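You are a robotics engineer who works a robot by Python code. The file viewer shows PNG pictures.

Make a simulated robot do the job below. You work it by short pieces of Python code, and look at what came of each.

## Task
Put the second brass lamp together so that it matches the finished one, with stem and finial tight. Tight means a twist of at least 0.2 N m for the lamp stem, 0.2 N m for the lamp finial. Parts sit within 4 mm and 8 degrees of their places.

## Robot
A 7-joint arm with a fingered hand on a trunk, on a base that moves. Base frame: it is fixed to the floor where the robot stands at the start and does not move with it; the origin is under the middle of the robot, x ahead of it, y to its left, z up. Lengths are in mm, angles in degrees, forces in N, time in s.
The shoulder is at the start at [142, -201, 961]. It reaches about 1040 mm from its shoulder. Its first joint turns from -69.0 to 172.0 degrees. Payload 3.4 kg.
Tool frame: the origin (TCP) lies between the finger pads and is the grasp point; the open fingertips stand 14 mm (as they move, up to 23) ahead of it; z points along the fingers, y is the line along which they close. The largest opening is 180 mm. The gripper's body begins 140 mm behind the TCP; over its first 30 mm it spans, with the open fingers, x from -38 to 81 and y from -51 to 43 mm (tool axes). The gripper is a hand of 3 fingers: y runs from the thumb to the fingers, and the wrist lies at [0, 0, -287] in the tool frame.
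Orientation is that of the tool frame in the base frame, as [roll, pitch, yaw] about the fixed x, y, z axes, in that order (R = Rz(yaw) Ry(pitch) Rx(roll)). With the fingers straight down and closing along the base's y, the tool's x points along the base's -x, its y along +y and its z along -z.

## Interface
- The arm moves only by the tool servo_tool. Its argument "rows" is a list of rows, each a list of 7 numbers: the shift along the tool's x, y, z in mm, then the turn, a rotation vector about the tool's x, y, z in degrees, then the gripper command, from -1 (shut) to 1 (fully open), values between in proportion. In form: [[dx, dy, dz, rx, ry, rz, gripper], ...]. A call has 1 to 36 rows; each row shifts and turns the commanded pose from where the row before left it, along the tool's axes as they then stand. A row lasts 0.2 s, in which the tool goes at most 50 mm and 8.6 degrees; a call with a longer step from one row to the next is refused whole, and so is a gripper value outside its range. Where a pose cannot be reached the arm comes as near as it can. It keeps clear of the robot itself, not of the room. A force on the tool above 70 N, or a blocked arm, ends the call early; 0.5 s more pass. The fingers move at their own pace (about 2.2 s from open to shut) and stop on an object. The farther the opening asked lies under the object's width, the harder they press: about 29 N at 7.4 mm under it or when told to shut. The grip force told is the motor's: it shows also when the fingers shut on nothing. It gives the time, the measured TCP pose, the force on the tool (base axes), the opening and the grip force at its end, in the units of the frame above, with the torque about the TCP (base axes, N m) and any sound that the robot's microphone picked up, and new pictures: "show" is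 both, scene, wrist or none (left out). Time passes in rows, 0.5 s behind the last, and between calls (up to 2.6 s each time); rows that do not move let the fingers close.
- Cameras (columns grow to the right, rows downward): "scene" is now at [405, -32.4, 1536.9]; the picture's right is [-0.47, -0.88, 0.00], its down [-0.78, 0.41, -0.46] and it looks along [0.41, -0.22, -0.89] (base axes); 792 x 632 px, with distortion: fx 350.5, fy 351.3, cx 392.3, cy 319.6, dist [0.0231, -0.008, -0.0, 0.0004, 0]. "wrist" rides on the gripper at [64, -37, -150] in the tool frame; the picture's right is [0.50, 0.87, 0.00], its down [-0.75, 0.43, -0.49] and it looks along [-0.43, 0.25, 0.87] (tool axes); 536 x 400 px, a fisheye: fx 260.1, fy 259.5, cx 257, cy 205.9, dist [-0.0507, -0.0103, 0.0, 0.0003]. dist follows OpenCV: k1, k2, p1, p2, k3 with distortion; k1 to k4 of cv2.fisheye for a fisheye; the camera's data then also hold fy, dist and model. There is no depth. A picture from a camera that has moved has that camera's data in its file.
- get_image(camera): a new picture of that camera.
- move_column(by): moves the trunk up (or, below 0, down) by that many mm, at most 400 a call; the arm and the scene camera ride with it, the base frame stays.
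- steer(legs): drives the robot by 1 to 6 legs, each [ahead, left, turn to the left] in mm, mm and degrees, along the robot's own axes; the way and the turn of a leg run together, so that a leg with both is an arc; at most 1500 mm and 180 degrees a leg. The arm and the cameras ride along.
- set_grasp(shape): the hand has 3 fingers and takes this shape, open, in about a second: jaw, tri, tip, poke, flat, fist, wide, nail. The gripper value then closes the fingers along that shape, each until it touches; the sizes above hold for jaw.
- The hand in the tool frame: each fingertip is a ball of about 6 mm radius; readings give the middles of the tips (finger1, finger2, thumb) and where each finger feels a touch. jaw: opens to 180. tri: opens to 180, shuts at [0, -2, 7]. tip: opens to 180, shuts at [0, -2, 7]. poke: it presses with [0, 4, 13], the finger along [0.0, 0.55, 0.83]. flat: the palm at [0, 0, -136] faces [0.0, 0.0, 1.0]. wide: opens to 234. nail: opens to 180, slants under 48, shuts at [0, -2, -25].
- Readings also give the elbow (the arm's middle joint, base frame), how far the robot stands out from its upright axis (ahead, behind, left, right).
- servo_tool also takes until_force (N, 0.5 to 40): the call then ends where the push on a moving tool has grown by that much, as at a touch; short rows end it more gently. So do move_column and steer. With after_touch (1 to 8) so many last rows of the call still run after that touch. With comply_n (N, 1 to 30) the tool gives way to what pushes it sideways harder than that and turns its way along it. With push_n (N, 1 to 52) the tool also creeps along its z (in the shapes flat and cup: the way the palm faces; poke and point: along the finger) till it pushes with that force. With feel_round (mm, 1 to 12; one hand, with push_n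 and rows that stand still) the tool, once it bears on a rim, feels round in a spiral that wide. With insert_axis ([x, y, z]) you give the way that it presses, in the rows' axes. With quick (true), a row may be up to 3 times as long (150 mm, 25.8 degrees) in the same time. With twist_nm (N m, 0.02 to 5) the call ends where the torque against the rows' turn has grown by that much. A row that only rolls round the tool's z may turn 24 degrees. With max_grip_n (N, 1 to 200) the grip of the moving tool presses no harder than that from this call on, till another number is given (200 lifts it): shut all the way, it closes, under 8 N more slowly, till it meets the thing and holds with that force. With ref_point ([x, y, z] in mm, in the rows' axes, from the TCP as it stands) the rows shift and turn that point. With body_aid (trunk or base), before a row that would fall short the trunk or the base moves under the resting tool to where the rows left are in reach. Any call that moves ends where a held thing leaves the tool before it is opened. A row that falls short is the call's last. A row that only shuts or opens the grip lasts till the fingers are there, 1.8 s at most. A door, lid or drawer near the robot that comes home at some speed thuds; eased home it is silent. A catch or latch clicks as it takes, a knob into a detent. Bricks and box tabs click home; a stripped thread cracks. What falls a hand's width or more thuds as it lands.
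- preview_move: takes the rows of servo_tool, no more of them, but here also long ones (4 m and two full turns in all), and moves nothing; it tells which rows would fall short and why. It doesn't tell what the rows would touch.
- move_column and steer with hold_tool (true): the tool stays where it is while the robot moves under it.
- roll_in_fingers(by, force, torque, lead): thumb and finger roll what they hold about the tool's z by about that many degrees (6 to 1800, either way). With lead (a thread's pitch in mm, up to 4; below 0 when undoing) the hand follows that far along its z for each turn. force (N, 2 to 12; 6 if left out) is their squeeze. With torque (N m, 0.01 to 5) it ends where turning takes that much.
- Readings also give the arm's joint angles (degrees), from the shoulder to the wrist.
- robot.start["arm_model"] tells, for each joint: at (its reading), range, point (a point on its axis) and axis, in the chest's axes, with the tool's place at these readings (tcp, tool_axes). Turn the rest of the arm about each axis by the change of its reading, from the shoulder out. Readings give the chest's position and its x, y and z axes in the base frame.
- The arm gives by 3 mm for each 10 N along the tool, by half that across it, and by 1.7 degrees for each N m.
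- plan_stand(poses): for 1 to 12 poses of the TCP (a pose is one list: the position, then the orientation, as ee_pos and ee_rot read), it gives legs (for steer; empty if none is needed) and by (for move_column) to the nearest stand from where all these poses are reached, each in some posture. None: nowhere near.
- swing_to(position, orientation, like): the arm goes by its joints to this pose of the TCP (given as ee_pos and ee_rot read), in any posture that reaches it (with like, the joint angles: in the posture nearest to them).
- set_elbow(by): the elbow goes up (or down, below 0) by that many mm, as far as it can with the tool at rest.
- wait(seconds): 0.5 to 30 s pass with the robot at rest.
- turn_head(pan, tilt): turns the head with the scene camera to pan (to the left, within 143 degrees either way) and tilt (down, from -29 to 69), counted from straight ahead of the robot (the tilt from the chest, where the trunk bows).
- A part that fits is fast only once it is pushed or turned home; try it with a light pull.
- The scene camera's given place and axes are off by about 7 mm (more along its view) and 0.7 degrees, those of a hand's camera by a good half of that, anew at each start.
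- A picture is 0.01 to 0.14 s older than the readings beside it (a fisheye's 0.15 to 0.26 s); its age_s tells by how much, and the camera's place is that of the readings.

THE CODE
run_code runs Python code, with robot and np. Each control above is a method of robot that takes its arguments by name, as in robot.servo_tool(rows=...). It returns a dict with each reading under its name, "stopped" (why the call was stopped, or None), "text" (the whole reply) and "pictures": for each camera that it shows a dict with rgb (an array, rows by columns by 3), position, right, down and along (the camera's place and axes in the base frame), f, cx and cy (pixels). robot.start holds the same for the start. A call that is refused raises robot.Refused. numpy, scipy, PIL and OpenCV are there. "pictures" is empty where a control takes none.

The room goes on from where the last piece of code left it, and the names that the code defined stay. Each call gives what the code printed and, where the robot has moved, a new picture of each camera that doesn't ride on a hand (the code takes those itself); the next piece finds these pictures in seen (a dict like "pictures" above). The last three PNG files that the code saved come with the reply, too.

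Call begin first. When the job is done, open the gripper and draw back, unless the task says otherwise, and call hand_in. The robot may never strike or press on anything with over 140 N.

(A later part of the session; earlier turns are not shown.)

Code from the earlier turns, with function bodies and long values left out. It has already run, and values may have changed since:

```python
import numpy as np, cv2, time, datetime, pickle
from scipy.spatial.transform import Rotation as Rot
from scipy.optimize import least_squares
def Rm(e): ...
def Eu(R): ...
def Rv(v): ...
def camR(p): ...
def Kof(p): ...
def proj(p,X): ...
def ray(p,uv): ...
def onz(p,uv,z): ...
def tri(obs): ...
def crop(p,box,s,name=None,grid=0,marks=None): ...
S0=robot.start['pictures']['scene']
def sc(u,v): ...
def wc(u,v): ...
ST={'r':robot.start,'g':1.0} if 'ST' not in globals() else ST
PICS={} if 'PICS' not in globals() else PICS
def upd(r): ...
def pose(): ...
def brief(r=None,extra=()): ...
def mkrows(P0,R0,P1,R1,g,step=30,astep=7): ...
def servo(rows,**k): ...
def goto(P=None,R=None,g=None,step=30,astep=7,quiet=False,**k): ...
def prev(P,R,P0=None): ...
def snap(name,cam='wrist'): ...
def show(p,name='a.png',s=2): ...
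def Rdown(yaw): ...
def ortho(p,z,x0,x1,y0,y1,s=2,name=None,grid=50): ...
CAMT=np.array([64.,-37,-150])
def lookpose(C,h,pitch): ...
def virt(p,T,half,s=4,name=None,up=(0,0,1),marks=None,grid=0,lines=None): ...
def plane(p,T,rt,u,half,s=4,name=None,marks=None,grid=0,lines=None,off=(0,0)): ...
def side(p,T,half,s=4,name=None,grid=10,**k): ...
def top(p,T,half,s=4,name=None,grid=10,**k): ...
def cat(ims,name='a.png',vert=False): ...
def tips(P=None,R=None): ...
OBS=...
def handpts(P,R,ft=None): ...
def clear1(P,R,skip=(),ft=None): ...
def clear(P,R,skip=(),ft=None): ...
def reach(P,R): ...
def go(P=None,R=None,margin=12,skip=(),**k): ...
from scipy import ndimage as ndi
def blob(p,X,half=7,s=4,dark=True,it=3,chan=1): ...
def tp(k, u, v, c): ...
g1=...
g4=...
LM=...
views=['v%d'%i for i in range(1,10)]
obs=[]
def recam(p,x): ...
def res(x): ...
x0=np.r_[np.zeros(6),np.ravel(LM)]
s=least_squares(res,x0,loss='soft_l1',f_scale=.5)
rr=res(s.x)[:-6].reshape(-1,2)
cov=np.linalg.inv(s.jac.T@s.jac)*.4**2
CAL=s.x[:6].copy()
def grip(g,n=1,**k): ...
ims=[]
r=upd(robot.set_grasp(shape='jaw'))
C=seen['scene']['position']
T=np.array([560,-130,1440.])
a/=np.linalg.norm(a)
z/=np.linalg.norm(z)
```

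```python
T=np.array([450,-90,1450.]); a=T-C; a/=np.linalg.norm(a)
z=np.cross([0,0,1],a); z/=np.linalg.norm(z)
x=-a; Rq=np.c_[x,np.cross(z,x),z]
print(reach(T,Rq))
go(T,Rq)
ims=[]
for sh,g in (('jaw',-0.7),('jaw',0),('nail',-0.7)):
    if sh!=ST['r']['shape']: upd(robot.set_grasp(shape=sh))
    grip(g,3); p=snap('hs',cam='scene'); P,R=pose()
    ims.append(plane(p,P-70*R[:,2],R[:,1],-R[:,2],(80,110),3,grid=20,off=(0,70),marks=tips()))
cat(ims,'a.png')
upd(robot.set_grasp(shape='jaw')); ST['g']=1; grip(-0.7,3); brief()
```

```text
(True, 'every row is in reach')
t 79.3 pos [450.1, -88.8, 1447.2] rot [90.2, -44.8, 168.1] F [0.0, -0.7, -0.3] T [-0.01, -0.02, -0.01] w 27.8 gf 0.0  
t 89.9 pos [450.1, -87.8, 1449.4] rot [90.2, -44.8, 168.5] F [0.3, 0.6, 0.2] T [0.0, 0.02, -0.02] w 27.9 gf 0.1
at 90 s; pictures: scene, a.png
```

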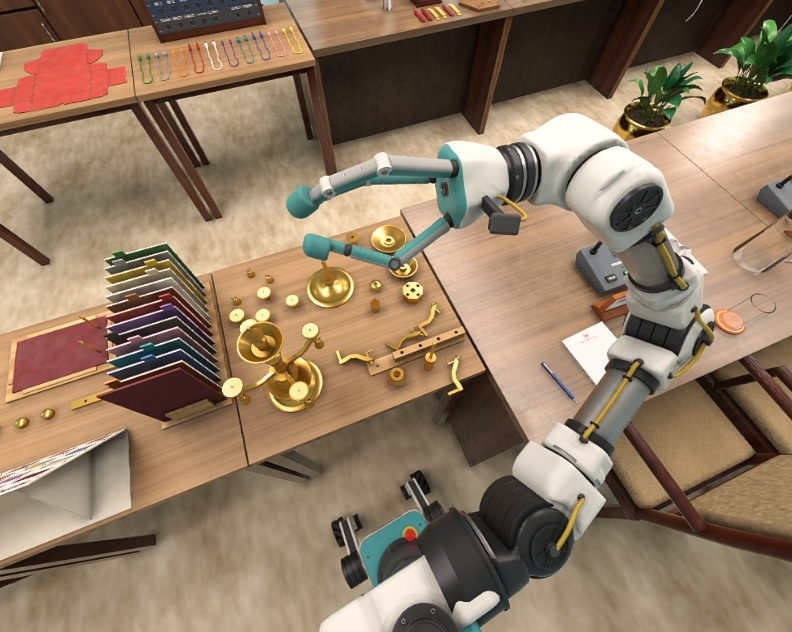

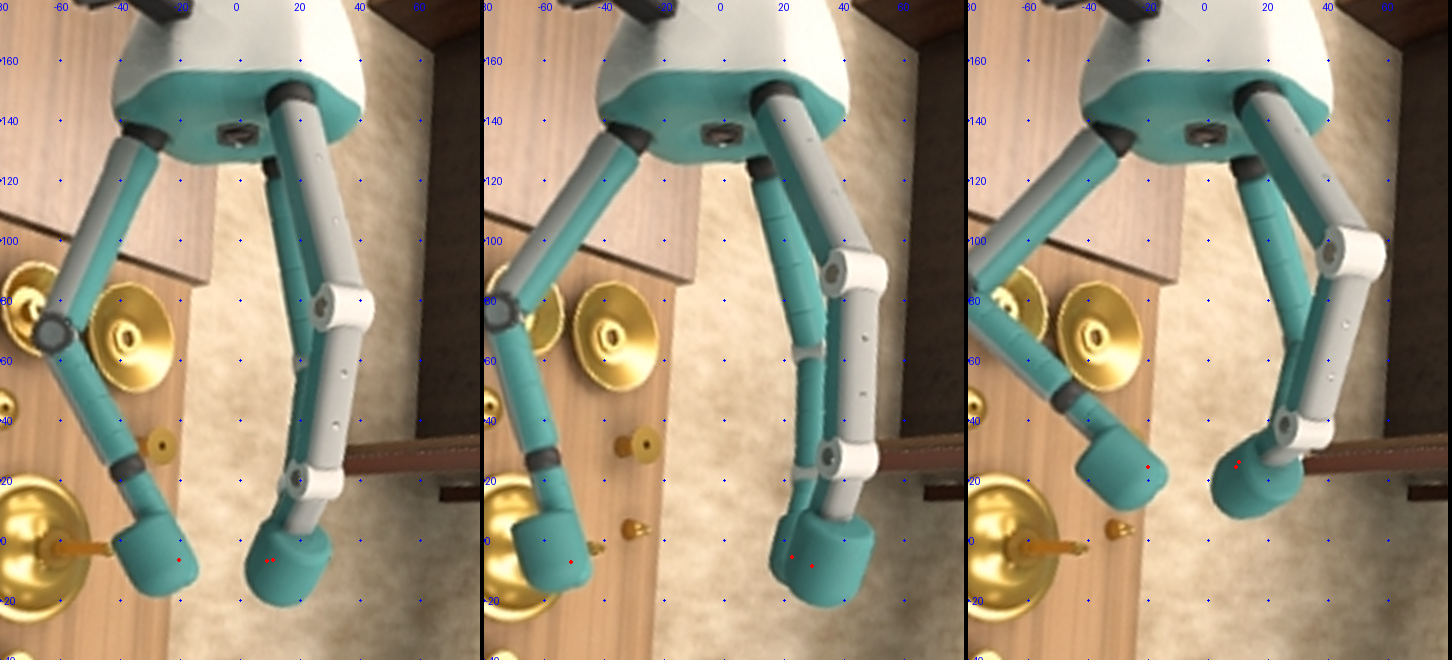

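```python
helpers5=r'''
def handpts(P,R,ft=None):
    ft=np.array(ST['r']['fingertips'] if ft is None else ft,float); pts=[]; rad=[]
    for t,a in zip(ft,(30,150,270)):
        e=np.array([np.cos(np.radians(a)),np.sin(np.radians(a)),0]); rt=t@e
        b=33*e+[0,0,-136]; kr=np.interp(rt,[0,20,51,96,130],[54,62,76,86,95])+(16 if t[2]<-10 else 0)
        k=kr*e+[0,0,-73 if t[2]>-10 else -85]; c=t+7*e+[0,0,-3]
        for s in np.linspace(0,1,6): pts.append(b+(k-b)*s); rad.append(9)
        for s in np.linspace(0.15,.85,6): pts.append(k+(c-k)*s); rad.append(8)
        pts.append(c); rad.append(14)
    for z in (-165,-200,-240,-287): pts.append([0,0,z]); rad.append(46 if z>-250 else 60)
    pts.append(CAMT+[4,-2,-8]); rad.append(25)
    return P+np.array(pts)@R.T,np.array(rad)
def ftof(g):
    r=max(6,45*(g+1)+6.5); return np.array([[r*.866,r*.5,7],[-r*.866,r*.5,7],[0,-r,7]])
def grip(g,n=1,**k):
    return servo([[0,0,0,0,0,0,g]]*n,**k)
def gw(w): return w/90-1
def wait(t=0.5): return upd(robot.wait(seconds=t))
def rel(d,g=None,step=10,n=None,**k):
    """shift by d in base axes, from the commanded pose"""
    P,R=pose(); d=np.array(d,float); n=n or int(max(1,np.ceil(np.linalg.norm(d)/step)))
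    return servo([[*(R.T@d/n),0,0,0,ST['g'] if g is None else g]]*n,**k)
'''
open('h5.py','w').write(helpers5); exec(helpers5)
go([600,-200,1200],Rdown(200),quiet=True)
go([685,-110,1000],Rdown(200),quiet=True)
go([685,-110,820],Rdown(200))
r=rel([0,0,-45],step=2,until_force=2.5); print(r['text'])
r=wait(0.5); brief()
p=snap('touch'); show(p,'a.png')
```

```text
t 99.1 pos [685.0, -109.9, 820.5] rot [-179.8, 0.2, -160.1] F [0.4, -0.2, 0.3] T [-0.01, -0.02, 0.0] w 27.9 gf 0.0  
time_s: 102.9
ee_pos: [684.6, -109.1, 794.5]
ee_rot: [-179.9, 0.2, -160.1]
contact_force: [0.7, 0.5, 1.9]
ft_torque: [0.02, 0.01, 0.01]
width: 27.0
grasp_force: 0.0
shape: jaw
fingertips: [[16.8, 9.6, 6.8], [-16.8, 9.8, 6.8], [-0.5, -20.5, 7.0]]
touch: [[15.9, 9.8, 14.5], [-16.6, 10.1, 16.0], -]
joint angles: [118.9, 26.4, -116.8, 91.7, 105.9, -71.7, -50.9]
elbow: [421.9, -347.8, 1186.3]
joints allow a turn about the tool's z of: [240.0, -120.0]
trunk travel left (down, up): [-201.0, 341.0]
robot x, y, heading: [-0.2, 1.9, -0.1]
stands out: [736.0, 256.0, 239.0, 433.0]
chest position: [60.7, -2.8, 1096.0]
chest axes: [[0.9811, 0.0006, -0.1936], [0.0, 1.0, 0.0032], [0.1936, -0.0031, 0.9811]]
head pan, tilt: [-27.8, 62.1]
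stopped in row 16: the force on the tool changed by as much as was asked; the commanded pose now lies on the row's line, as far along as the tool got
t 103.4 pos [684.6, -109.1, 794.6] rot [-179.9, 0.2, -160.1] F [0.7, 0.1, 2.1] T [0.01, -0.01, 0.01] w 27.3 gf 0.1
at 103 s; pictures: scene, a.png
```

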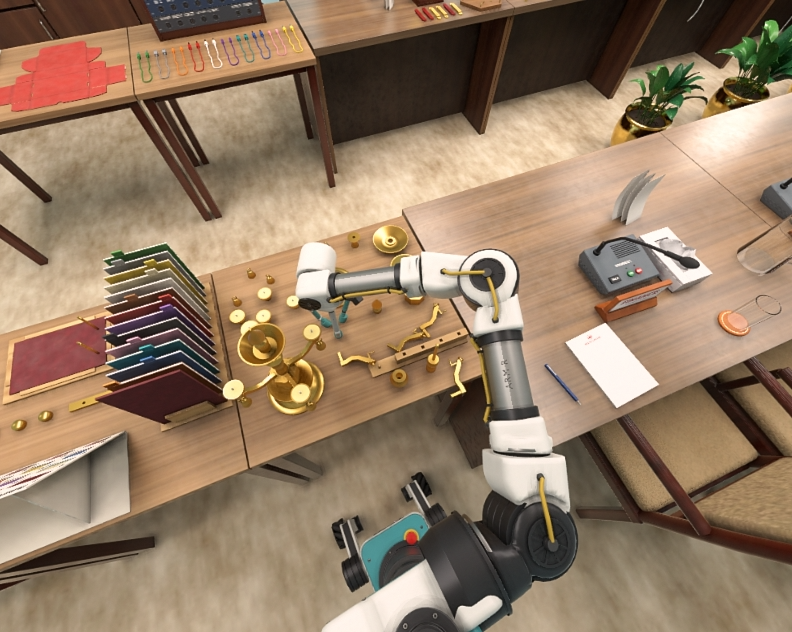

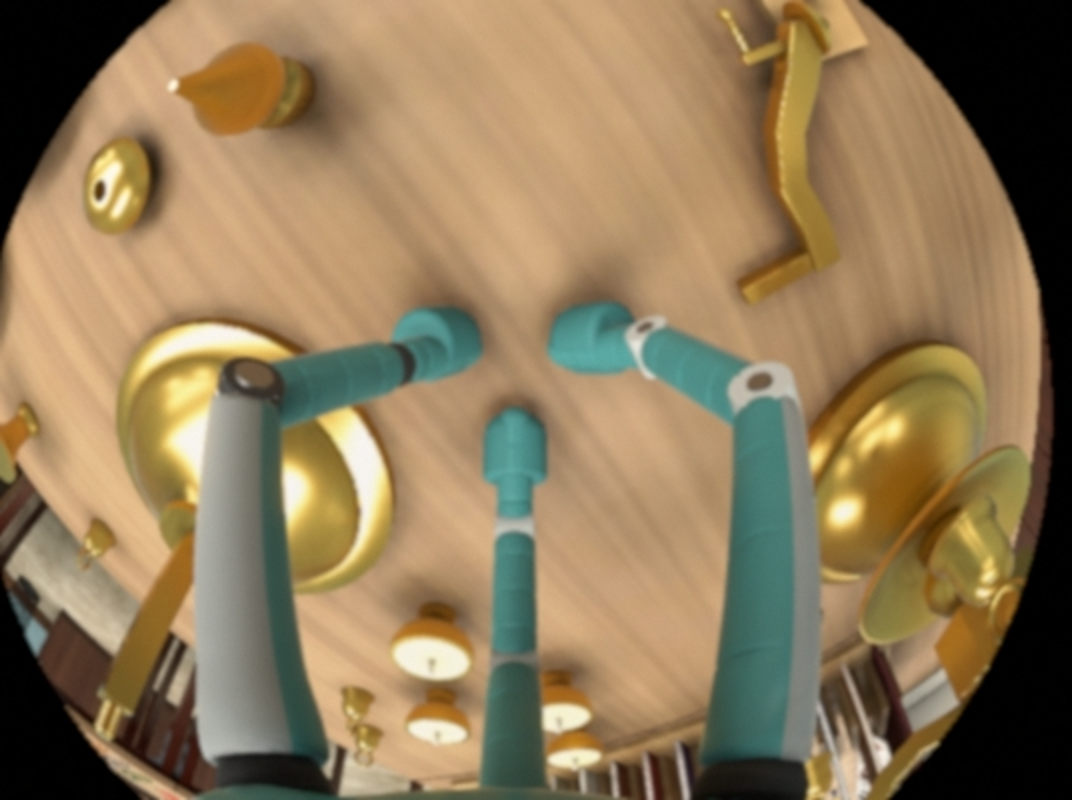

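```python
ZT=780.0
rel([0,0,30],step=10)
OBS.update({'finial':(672,-245,16,770,845),'hub':(669,-362,33,770,816),'ball':(750,-282,21,770,815),'bowl':(765,-383,47,770,815),'pan':(890,-392,60,770,805),
 'rackA':(502,-237,22,770,822),'rackB':(497,-291,30,770,822),'rackC':(492,-346,30,770,822),'rackD':(487,-401,25,770,822),'collar':(455,-202,24,770,826)})
go([685,-130,900],Rdown(200),quiet=True)
grip(0.3,3)
def vs(name,P,R):
    go(P,R,quiet=True); wait(0.6); return snap(name)
vs('c1',[620,-330,875],Rdown(180))
vs('c2',[600,-330,860],Rdown(120))
vs('c3',[590,-330,870],Rdown(50))
vs('c4',[590,-330,880],Rdown(-20))
vs('c5',[600,-330,900],Rv([0,-20,0])@Rdown(0))
vs('c6',[610,-340,900],Rv([20,0,0])@Rdown(70))
vs('c7',[610,-330,890],Rv([0,15,0])@Rdown(130))
vs('c8',[610,-320,890],Rv([-15,0,0])@Rdown(200))
vs('c9',[620,-330,880],Rdown(255))
ims=[top(PICS[k],[590,-330,815],(120,120),1.9,grid=50) for k in ('c1','c2','c3','c4','c8','c9')]
cat([cat(ims[:3],None),cat(ims[3:],None)],'a.png',True)
```

```text
at 135 s; pictures: scene, a.png
```

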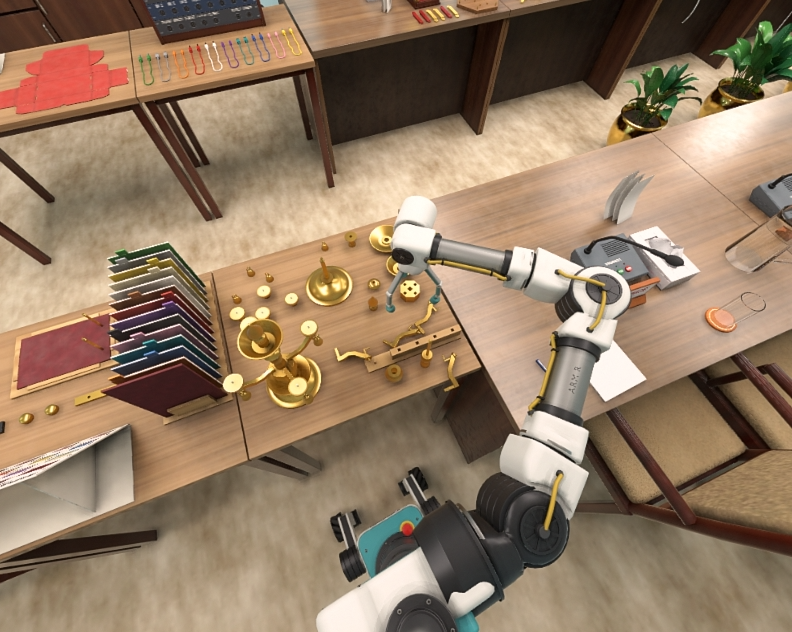

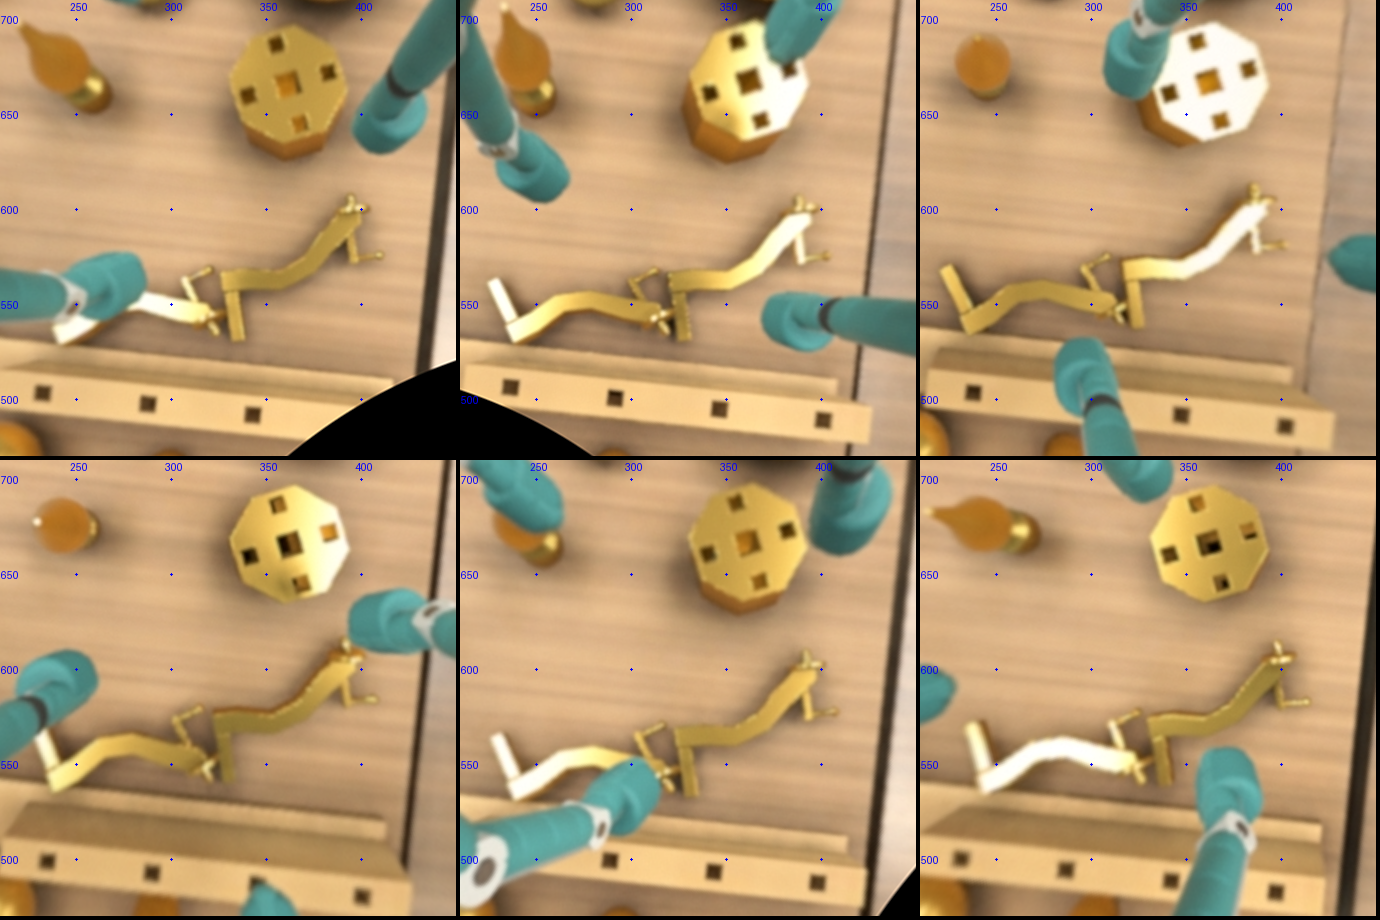

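```python
helpers6=r'''
from scipy import ndimage as ndi
from scipy.optimize import minimize
def poly(V,ds=0.7,trim=0.12):
    V=np.array(V,float); Q=[];N=[]
    for a,b in zip(V,np.roll(V,-1,0)):
        L=np.linalg.norm(b-a); t=(b-a)/L
        for s in np.linspace(trim,1-trim,max(2,int(L/ds))): Q.append(a+(b-a)*s); N.append([t[1],-t[0]])
    return np.array(Q),np.array(N)
def sq(w,c=(0,0)): return poly(np.array([[1,-1],[1,1],[-1,1],[-1,-1]])*w/2+c)
def circ(r,n=72):
    a=np.linspace(0,2*np.pi,n,endpoint=False); N=np.c_[np.cos(a),np.sin(a)]; return N*r,N
def join(*sh): return np.vstack([s[0] for s in sh]),np.vstack([s[1] for s in sh])
def samp(p,X):
    uv=proj(p,X); f=p['rgb'].astype(np.float32)
    return np.stack([ndi.map_coordinates(f[:,:,c],[uv[:,1],uv[:,0]],order=1,mode='nearest') for c in range(3)],1)
def teal(c): return (c[:,2]>c[:,0]+8)&(c[:,1]>c[:,0]+15)
def escore(p,X,Nn,d):
    a=samp(p,X+Nn*d); b=samp(p,X-Nn*d); g=np.linalg.norm(a-b,axis=1)
    ok=~(teal(a)|teal(b)|(a.sum(1)<25)|(b.sum(1)<25)); return np.sqrt(g+10)*ok+4.5*~ok,ok
def fit2(p,X0,shape,ang=0,rng=3,fa=False,fs=False,d=None,ax=((1,0,0),(0,1,0))):
    """fit a flat outline; returns centre (in its plane), angle, growth, score, share seen"""
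    X0=np.array(X0,float); Q,N=shape; ax=np.array(ax,float)
    d=d or np.linalg.norm(X0-p['position'])/p['f']*1.0
    def pts(v):
        a=np.radians(ang+v[2]); M=np.array([[np.cos(a),np.sin(a)],[-np.sin(a),np.cos(a)]])
        return X0+((Q+N*v[3])@M+v[:2])@ax,(N@M)@ax
    g=np.arange(-rng,rng+.01,max(.5,rng/6)); G=np.array([(x,y) for x in g for y in g]); X,Nn=pts(np.zeros(4))
    XX=(X[None]+(G@ax)[:,None]).reshape(-1,3); sc_=escore(p,XX,np.tile(Nn,(len(G),1)),d)[0].reshape(len(G),-1).mean(1)
    v0=np.r_[G[sc_.argmax()],0,0]; idx=[0,1]+([2] if fa else [])+([3] if fs else [])
    def f(u):
        v=v0.copy(); v[idx]=u; return -escore(p,*pts(v),d)[0].mean()
    u0=v0[idx]; st=np.array([.4,.4,1.5,.3])[idx]
    o=minimize(f,u0,method='Nelder-Mead',options=dict(initial_simplex=np.vstack([u0,u0+np.diag(st)]),xatol=.02,fatol=1e-4))
    v=v0.copy(); v[idx]=o.x
    return X0+v[:2]@ax,ang+v[2],v[3],-o.fun,escore(p,*pts(v),d)[1].mean()
def recam(p,x):
    P,R=p['tcp']; q=dict(p); Rc=camR(p)@Rv(x[3:6]); q['position']=p['position']+R@x[:3]
    q['right'],q['down'],q['along']=Rc.T; return q
'''
open('h6.py','w').write(helpers6); exec(helpers6)
views=['c%d'%i for i in range(1,10)]+['v%d'%i for i in range(1,10)]
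LM=s.x[6:].reshape(-1,3).copy(); LM[:4,2]=818; LM[4:,2]=813
obs=[]
for k in views:
    p=recam(PICS[k],np.r_[CAL[:2],0,CAL[3:]]); line=[]
    for j,X in enumerate(LM):
        uv=proj(p,X)[0]
        if not(8<uv[0]<528 and 8<uv[1]<392): line.append('-'); continue
        X1,a,gr,sc_,seen_=fit2(p,X,sq(12 if j==4 else 8.2),ang=-5.5 if j<4 else 18,rng=4,fs=True)
        ok=seen_>.99 and sc_>6.5 and abs(gr)<.8
        if ok: obs.append((k,j,proj(p,X1)[0]))
        line.append('%s%.1f/%.1f'%('' if ok else 'x',gr,sc_))
    print(k,' '.join(line))
def noisy(p,n):
    P,R=p['tcp']; Q=Rv(n[3:]); q=dict(p); q['position']=P+n[:3]+Q@(p['position']-P); q['right'],q['down'],q['along']=(Q@camR(p)).T; return q
nv=len(views)
def res(x):
    Nz=x[33:].reshape(-1,6)
    cams={k:noisy(recam(PICS[k],x),Nz[i]) for i,k in enumerate(views)}; L=x[6:33].reshape(-1,3)
    sg=np.array([[.5]*3+[.12]*3 if k[0]=='c' else [.9]*3+[.2]*3 for k in views])
    return np.concatenate([(proj(cams[k],L[j])[0]-uv)/.25 for k,j,uv in obs]+[x[:3]/3,x[3:6]/.4,(Nz/sg).ravel()])
x0=np.r_[np.zeros(6),np.ravel(LM),np.zeros(6*nv)]
s2=least_squares(res,x0,loss='soft_l1',f_scale=2)
print(s2.x[:6]); print(s2.x[6:33].reshape(-1,3)); rr=res(s2.x)[:2*len(obs)]*.25; print(np.sqrt((rr**2).mean()),np.abs(rr).max())
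print(s2.x[33:].reshape(-1,6)); print(np.sqrt(np.diag(np.linalg.inv(s2.jac.T@s2.jac)))[:9])
```

```text
c1 -0.2/11.6 -0.1/12.2 -0.1/12.3 - 0.0/7.7 -0.3/9.9 -0.4/10.0 -0.2/8.0 -0.2/9.5
c2 -0.1/12.2 -0.1/12.6 -0.0/12.4 -0.1/12.1 -0.1/12.7 -0.3/12.0 -0.3/11.3 -0.2/12.6 -0.4/11.5
c3 -0.2/11.7 x0.1/6.1 -0.1/11.4 -0.1/11.1 -0.0/12.2 -0.2/12.6 -0.2/12.5 -0.1/12.3 -0.1/13.2
c4 -0.1/10.9 -0.1/11.0 x-0.3/8.7 -0.1/10.7 -0.1/12.9 -0.0/11.5 0.2/11.6 0.0/10.4 -0.2/11.6
c5 -0.1/11.7 -0.1/11.7 -0.1/11.6 -0.3/7.0 0.0/11.9 -0.1/11.7 -0.1/12.3 0.1/11.0 -0.2/11.7
c6 -0.2/11.2 -0.2/11.2 x-2.1/6.4 -0.1/11.3 -0.1/11.0 -0.2/9.2 -0.1/11.3 0.0/9.8 -0.2/10.4
c7 -0.2/11.7 -0.2/11.9 -0.2/11.9 -0.1/11.7 0.1/11.1 x-0.2/8.3 -0.2/12.6 0.0/11.2 -0.2/10.3
c8 x1.3/8.0 -0.1/12.0 -0.2/12.4 -0.1/12.1 0.0/9.0 -0.3/9.7 -0.3/11.9 -0.3/9.9 -0.4/10.2
c9 -0.2/10.6 -0.0/11.1 -0.2/11.5 -0.2/12.0 -0.1/11.5 -0.1/9.9 -0.2/8.6 -0.4/10.0 -0.1/12.3
v1 -0.2/10.9 x-0.1/6.8 -0.3/11.8 -0.2/11.5 -0.4/11.2 -0.2/9.2 -0.1/10.7 -0.5/11.2 -0.5/10.9
v2 -0.2/11.7 -0.2/12.0 - - -0.0/10.9 -0.3/9.7 -0.2/11.5 -0.1/9.7 -0.3/10.3
v3 -0.4/12.8 -0.3/12.7 -0.2/12.3 -0.2/12.1 -0.2/12.4 -0.4/11.8 -0.5/12.5 -0.4/12.1 -0.5/11.6
v4 -0.1/12.6 -0.1/12.2 0.2/11.9 -0.0/11.6 -0.1/12.1 -0.4/12.6 -0.3/12.4 -0.3/11.6 -0.3/12.8
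v5 -0.3/11.4 -0.3/11.2 -0.2/11.1 -0.1/10.8 -0.0/12.4 -0.1/11.9 -0.1/12.3 -0.2/12.2 -0.2/13.0
v6 -0.4/11.0 -0.1/11.1 -0.2/10.9 -0.1/10.8 -0.1/12.9 0.1/10.6 -0.0/11.4 0.1/11.7 -0.2/12.1
v7 -0.2/12.3 -0.3/12.2 -0.1/12.0 -0.2/10.8 -0.2/12.0 -0.5/11.1 -0.3/12.2 -0.4/11.6 -0.4/11.1
v8 -0.1/11.5 -0.1/12.1 -0.2/12.4 - -0.0/8.6 -0.4/9.4 x0.2/6.0 -0.3/9.4 -0.4/10.1
v9 -0.2/11.2 -0.2/11.6 -0.2/12.0 x-0.4/6.4 -0.4/11.5 0.0/8.2 -0.3/9.9 -0.7/11.3 -0.5/11.0
[ 1.69 -0.54 -3.19  0.06 -0.14 -0.26]
[[ 503.32 -236.29  820.75]
 [ 497.74 -290.62  820.83]
 [ 492.1  -345.01  820.76]
 [ 486.44 -399.15  820.84]
 [ 668.17 -362.75  812.62]
 [ 689.39 -356.2   812.98]
 [ 674.68 -384.09  812.6 ]
 [ 647.03 -369.21  812.5 ]
 [ 661.75 -341.37  812.79]]
0.13092526731563314 1.2443878742983543
[[ 0.9  -0.15 -0.2  -0.01 -0.03  0.02]
 [-1.27  0.41  0.35 -0.    0.01  0.01]
 [-0.67 -0.27  0.3  -0.01  0.05 -0.05]
 [ 0.35 -0.48 -0.81 -0.04 -0.07  0.1 ]
 [ 0.07  0.05 -0.26  0.05 -0.02  0.04]
 [ 1.31 -0.18 -0.02 -0.01 -0.12  0.01]
 [ 0.29  0.33  0.5  -0.   -0.05 -0.09]
 [-0.72  0.01  0.78 -0.02  0.07  0.08]
 [ 0.09 -0.06 -0.34 -0.01 -0.02 -0.06]
 [ 0.11  0.86 -0.64  0.09 -0.05 -0.13]
 [-0.44 -1.21 -1.11 -0.08  0.01  0.44]
 [ 1.72  0.31  0.13  0.03 -0.04  1.47]
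 [-1.52  0.29  0.01  0.08  0.14  0.14]
 [-0.17 -0.15  1.05 -0.04  0.07  0.08]
 [-0.22  1.61  0.72  0.11  0.08  0.1 ]
 [ 0.09 -0.07  0.22  0.01  0.   -0.74]
 [ 0.05 -0.94 -0.47 -0.04  0.04 -0.93]
 [-0.49  0.56 -0.88  0.07  0.09 -0.8 ]]
[0.5  0.48 1.25 0.08 0.13 0.24 0.66 0.62 1.17]
at 135 s; pictures: none, as the robot has not moved
```

```python
CAL=s2.x[:6].copy(); RACK=s2.x[6:18].reshape(-1,3); HUB0=s2.x[18:33].reshape(-1,3)
for k in list(PICS):
    if PICS[k]['model']=='fisheye' and 'tcp' in PICS[k]: PICS[k]=recam(PICS[k],CAL)
for i,k in enumerate(views): PICS[k]=noisy(PICS[k],s2.x[33:].reshape(-1,6)[i])
helpers7=r'''
def snap(name,cam='wrist',settle=0.6):
    if settle: wait(settle)
    p=robot.get_image(camera=cam)['pictures'][cam]; p['tcp']=pose(); p['ft']=ST['r']['fingertips']
    if cam=='wrist': p=recam(p,CAL)
    PICS[name]=p; pickle.dump(p,open('pic_'+name+'.pkl','wb')); return p
def vs(name,P,R,**k):
    go(P,R,quiet=True,**k); return snap(name)
'''
open('h7.py','w').write('CAL=np.array(%s)\n'%list(map(float,CAL))+helpers7); exec(helpers7)
a=top(PICS['c9'],[570,-315,790],(100,50),7,grid=10)
b=top(PICS['c3'],[570,-315,790],(100,50),7,grid=10)
cat([a,b],'a.png',True)
```

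```text
at 135 s; pictures: a.png
```

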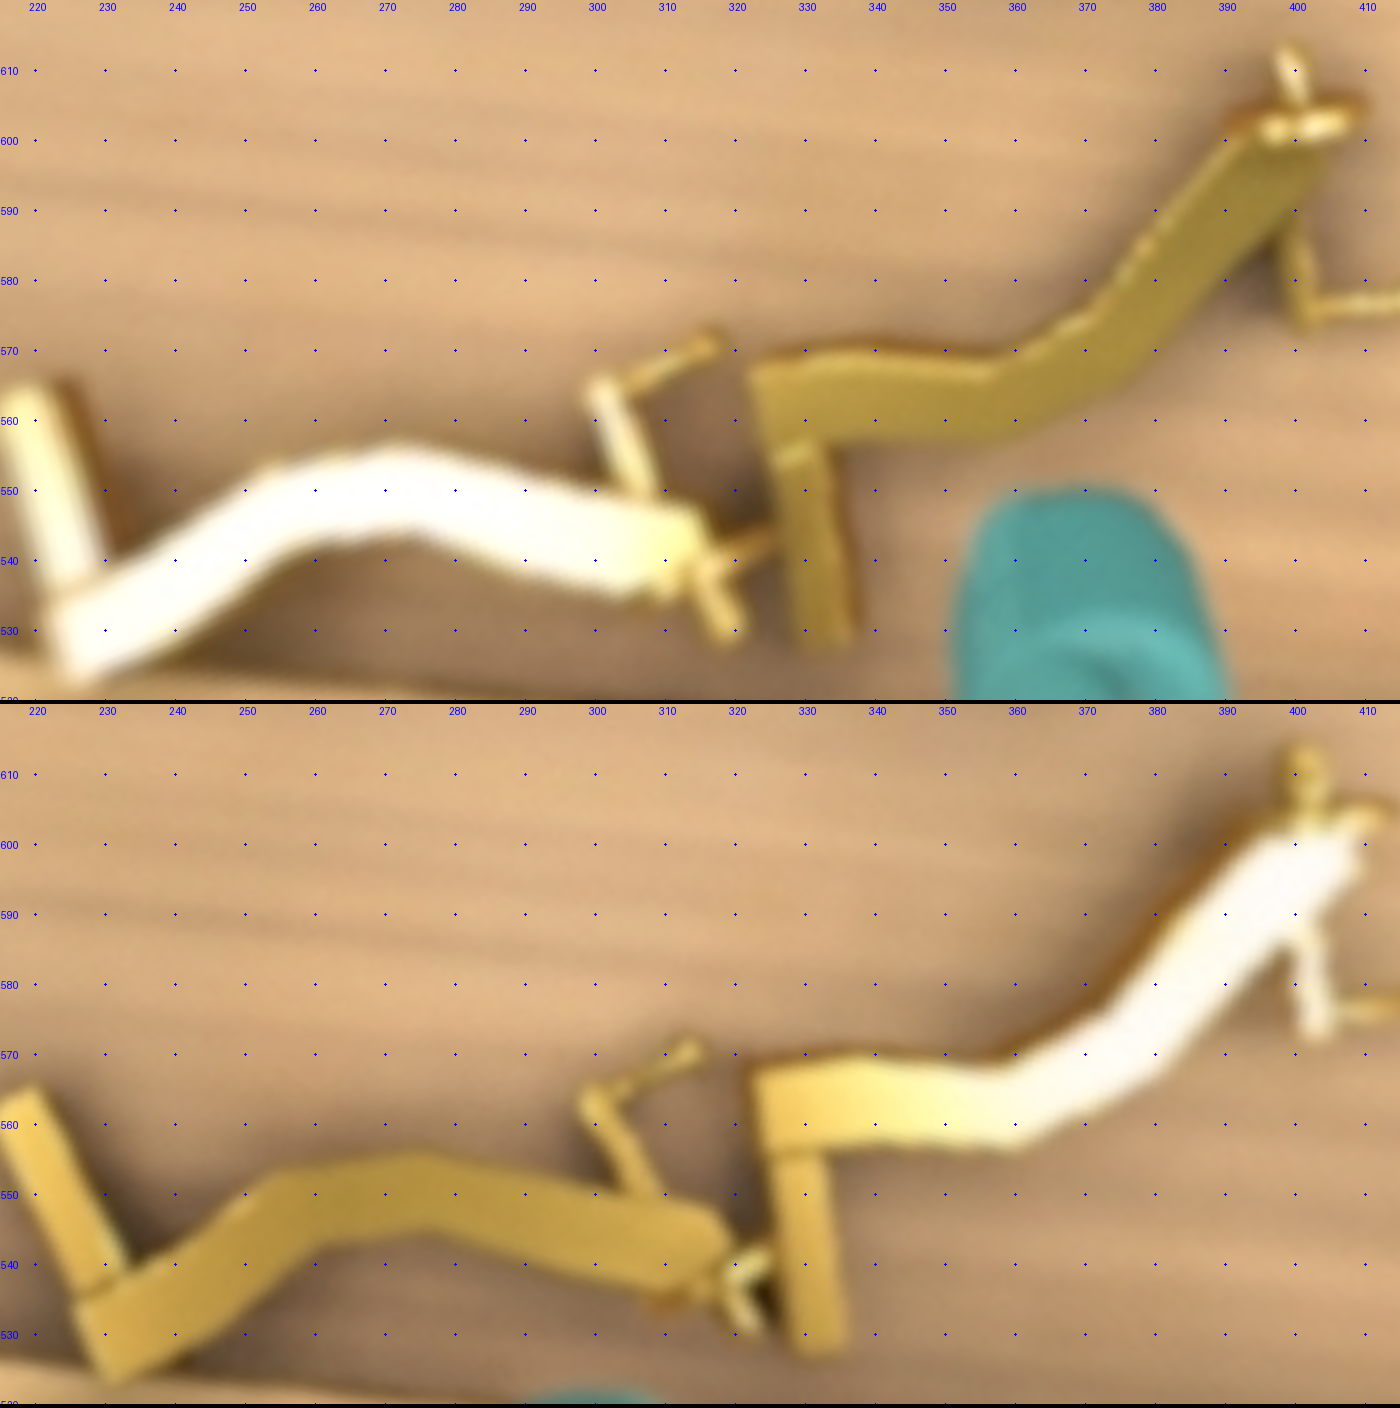

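```python
p=snap('sfloor',cam='scene',settle=0)
ortho(p,0,-300,900,-800,500,0.8,'a.png',grid=100)
ortho(p,785,0,1100,-900,400,0.8,'b.png',grid=100)
for P in ([890,-392,800],[975,60,800],[815,-148,960],[400,-360,790]):
    print(P,robot.plan_stand(poses=[P+[180,0,180]])['text'])
print(robot.plan_stand(poses=[P+[180,0,180] for P in ([890,-392,800],[975,60,800],[815,-148,1150],[400,-360,790],[455,-200,800])])['text'])
```

```text
[890, -392, 800] legs: [[225.0, -75.0, 0.0]]
by: 0.0
[975, 60, 800] legs: [[225.0, 150.0, 0.0], [0.0, 0.0, 15.0]]
by: -100.0
[815, -148, 960] legs: [[150.0, 0.0, 0.0]]
by: -100.0
[400, -360, 790] legs: []
by: 0.0
legs: [[225.0, 150.0, 0.0], [0.0, 0.0, 30.0]]
by: -100.0
at 135 s; pictures: scene, a.png, b.png
```

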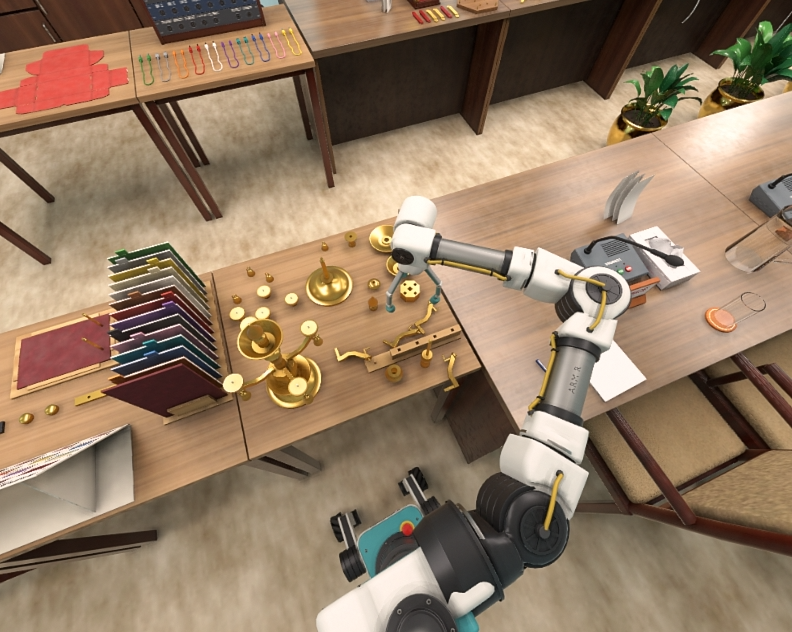

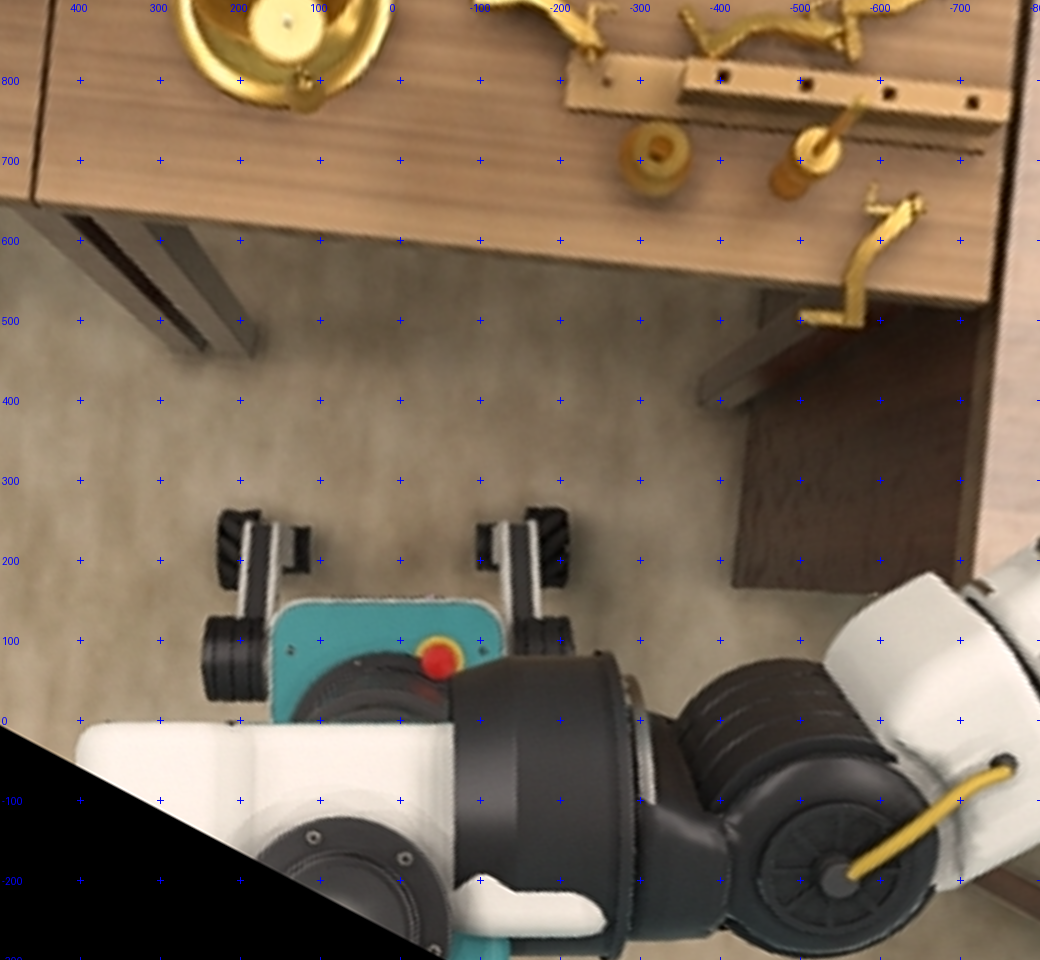

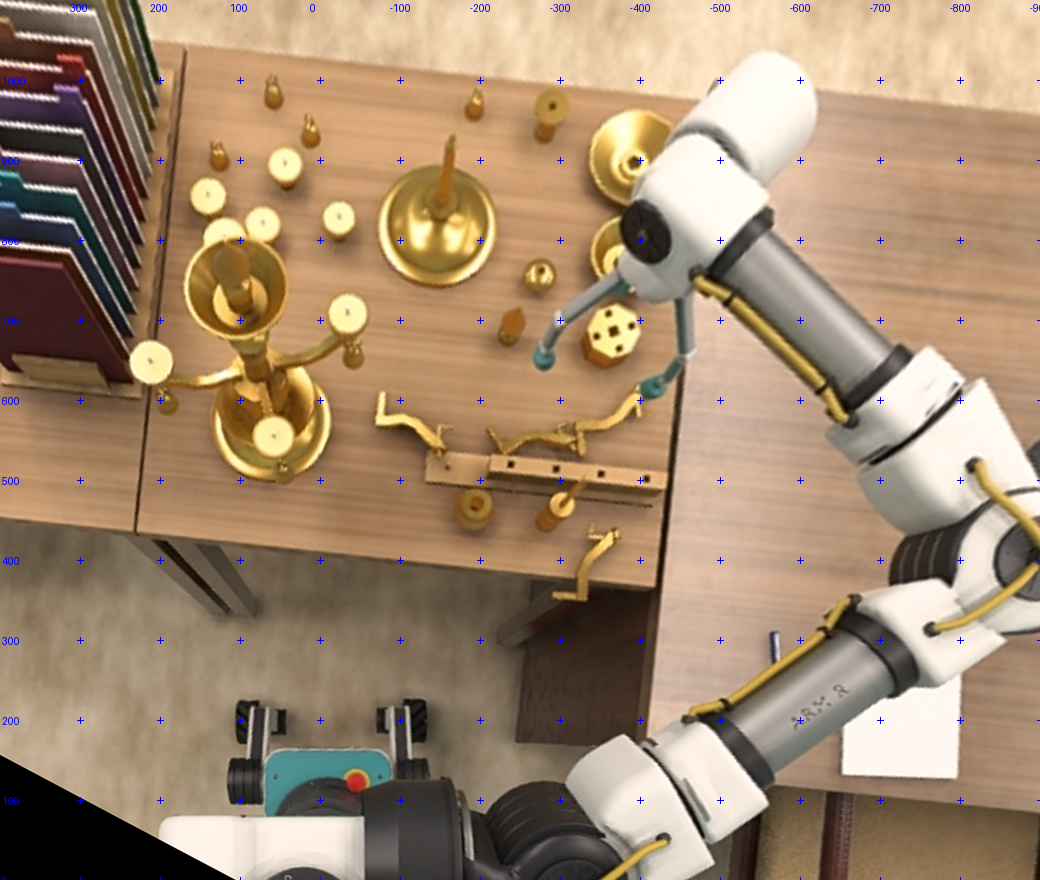

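```python
helpers8=r'''
AM=robot.start['arm_model']; Q0=np.array(AM['at']); JP=np.array(AM['point']); JA=np.array(AM['axis']); JA/=np.linalg.norm(JA,axis=1)[:,None]; JR=np.array(AM['range'])
def chest(r=None):
    r=r or ST['r']; return np.array(r['chest position']),np.array(r['chest axes']).T
def fk(q,ch=None):
    c,A=ch or chest(); R=np.eye(3); t=np.zeros(3); pts=[]
    for i in range(7):
        pts.append(R@JP[i]+t); Ri=Rv(JA[i]*(q[i]-Q0[i])); t=t+R@(JP[i]-Ri@JP[i]); R=R@Ri
    return c+A@(R@np.array(AM['tcp'])+t),A@R@np.array(AM['tool_axes']).T,c+np.array(pts)@A.T
def ik(P,R,q0=None,ch=None,w=0.02,m=3):
    q0=np.array(ST['r']['joint angles'] if q0 is None else q0,float); lo=JR[:,0]+m; hi=JR[:,1]-m
    def f(q):
        p,r,_=fk(q,ch); return np.r_[p-P,3*Rot.from_matrix(r.T@R).as_rotvec(degrees=True),w*(q-q0)]
    o=least_squares(f,np.clip(q0,lo+.01,hi-.01),bounds=(lo,hi),max_nfev=60); return o.x,float(np.linalg.norm(o.fun[:6]))
def mkchest(bx,by,hd,z):
    x=np.interp(z,[893,968,1100,1210,1435],[165,128,59,0,0]); b=np.interp(z,[893,968,1100,1210,1435],[32.5,24.6,10.7,0,0])
    Z=Rv([0,0,hd]); return np.array([bx,by,0])+Z@[x,0,z],Z@Rv([0,b,0])
def armclear(q=None,ch=None,names=('L1core','L1arms')):
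    q=ST['r']['joint angles'] if q is None else q; _,_,J=fk(q,ch)
    X=np.vstack([np.linspace(J[1],J[3],10),np.linspace(J[3],J[5],12)]); best=(1e9,None)
    for k in names:
        x,y,r,z0,z1=OBS[k]; dr=np.maximum(np.hypot(X[:,0]-x,X[:,1]-y)-r,0); dz=np.maximum(X[:,2]-z1,0)
        best=min(best,(round(float(np.hypot(dr,dz).min()-65),1),k))
    return best
'''
open('h8.py','w').write(helpers8); exec(helpers8)
P,R,J=fk(ST['r']['joint angles']); print(P,Eu(R),J); brief(extra=('elbow',)); print(armclear())
go([620,-330,960],Rdown(255),quiet=True); grip(1,3)
go([560,-290,990],Rdown(130),quiet=True)
go([520,-290,960],Rdown(20),quiet=True)
p=vs('d1',[510,-290,950],Rdown(-20)); show(p,'a.png')
```

```text
[ 616.57 -331.19  884.38] [-179.6     0.02 -105.11] [[  68.66 -132.08 1110.34]
 [  68.72 -206.98 1110.02]
 [ 128.23 -303.85 1129.79]
 [ 294.43 -513.13 1176.27]
 [ 397.16 -454.95 1178.32]
 [ 614.74 -330.78 1171.59]
 [ 615.04 -330.9  1116.6 ]]
t 134.8 pos [618.9, -330.9, 880.8] rot [-179.9, 0.0, -105.1] F [0.7, 0.1, -0.3] T [0.03, 0.01, 0.02] w 116.6 gf 0.0   ('elbow', [294.3, -507.5, 1178.9])
(252.4, 'L1arms')
at 148 s; pictures: scene, a.png
```

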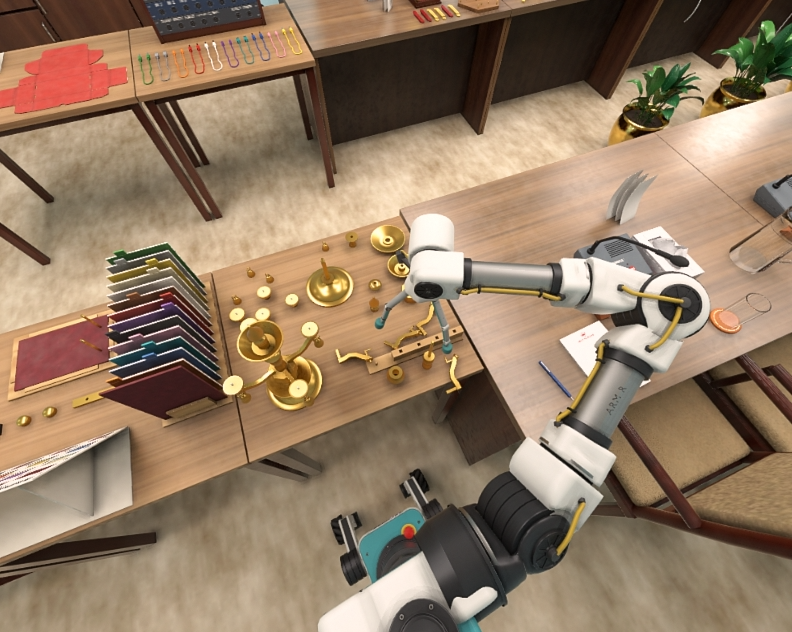

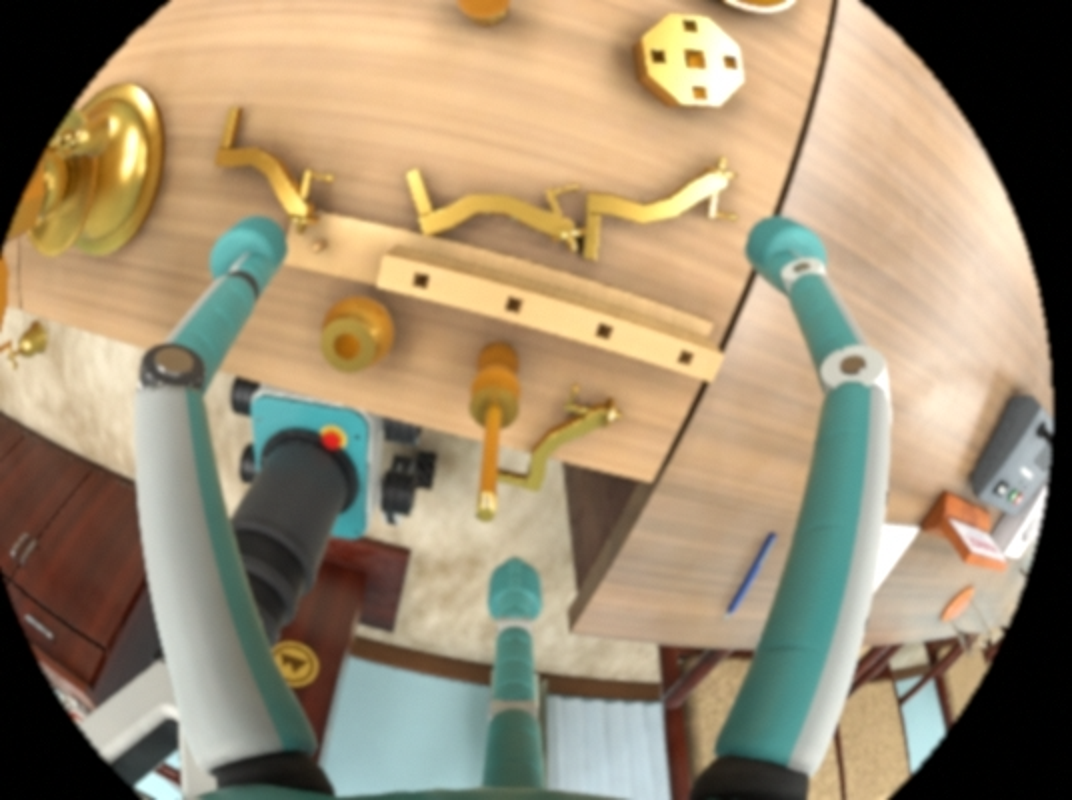

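```python
print('stem tip',tri([(PICS['d1'],wc(486,510)),(PICS['v3'],wc(366,74)),(S0,sc(1280,802))]))
print('stem foot',onz(PICS['d1'],wc(498,358),782),onz(PICS['v3'],wc(438,103),782))
print('post tip',tri([(PICS['w3'],wc(104,127)),(PICS['touch'],wc(103,738)),(S0,sc(635,318)),(PICS['v2'],wc(540,656))]))
cat([side(PICS['d1'],[447,-287,865],(40,100),4.5),side(PICS['c4'],[447,-287,865],(40,100),4.5),side(PICS['c4'],[458,-195,810],(40,45),4.5),side(PICS['touch'],[820,-148,860],(50,100),4.5)],'a.png')
```

```text
stem tip (array([ 448.19, -287.13,  940.97]), [0.7, 5.8, 2.3])
stem foot [ 446.92 -287.03  782.  ] [ 444.03 -288.18  782.  ]
post tip (array([ 814.71, -147.57,  924.09]), [1.7, 1.8, 1.0, 1.4])
at 148 s; pictures: a.png
```

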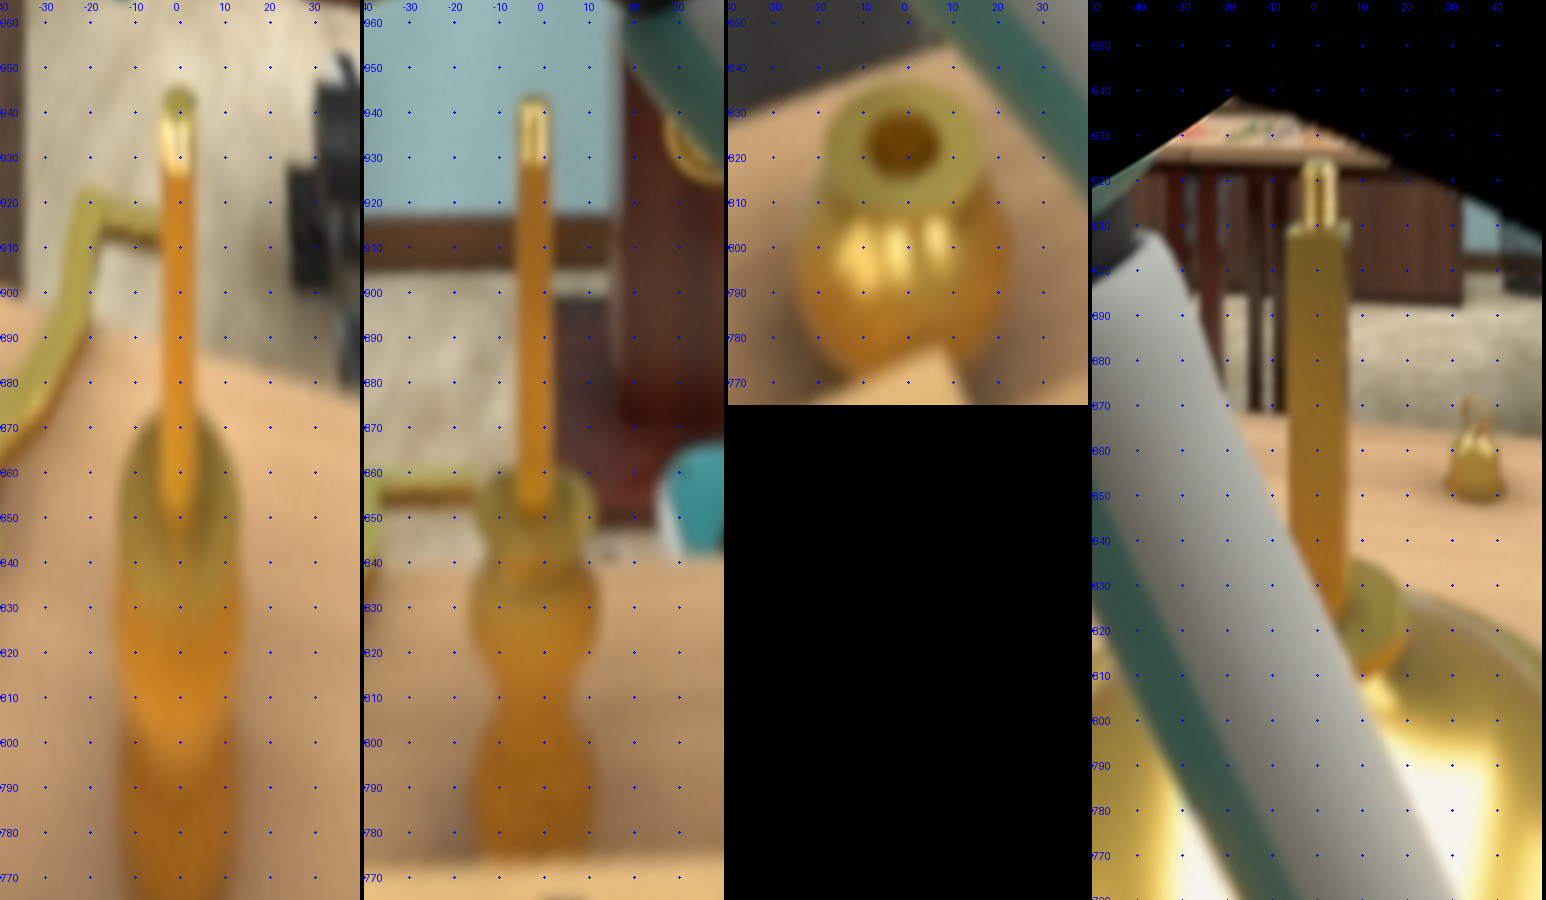

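```python
OBS['stem']=(448,-287,15,770,852); OBS['stemrod']=(448,-287,6,770,946); OBS['collar']=(458,-195,25,770,826)
rel([0,0,80],step=20)
go([560,-290,1040],Rdown(70),quiet=True); go([600,-290,1040],Rdown(170),quiet=True)
r=upd(robot.steer(legs=[[150,-40,0]])); print(r['text'])
```

```text
time_s: 158.5
ee_pos: [751.6, -325.0, 1040.2]
ee_rot: [179.9, 0.2, 170.0]
contact_force: [0.0, -0.8, -0.1]
ft_torque: [-0.02, -0.02, -0.04]
width: 178.9
grasp_force: 0.0
shape: jaw
fingertips: [[82.6, 48.7, 6.5], [-82.8, 48.0, 6.6], [-0.3, -96.1, 6.5]]
joint angles: [128.7, 51.9, -93.2, 100.0, 110.7, -105.5, -29.4]
elbow: [455.8, -524.3, 1223.8]
trunk travel left (down, up): [-209.0, 333.0]
robot x, y, heading: [151.8, -39.4, -0.1]
stands out: [699.0, 276.0, 257.0, 561.0]
chest position: [207.3, -41.1, 1103.3]
chest axes: [[0.9835, 0.002, -0.181], [-0.0016, 1.0, 0.0022], [0.181, -0.0019, 0.9835]]
head pan, tilt: [-27.8, 62.1]
at 158 s; pictures: scene
```

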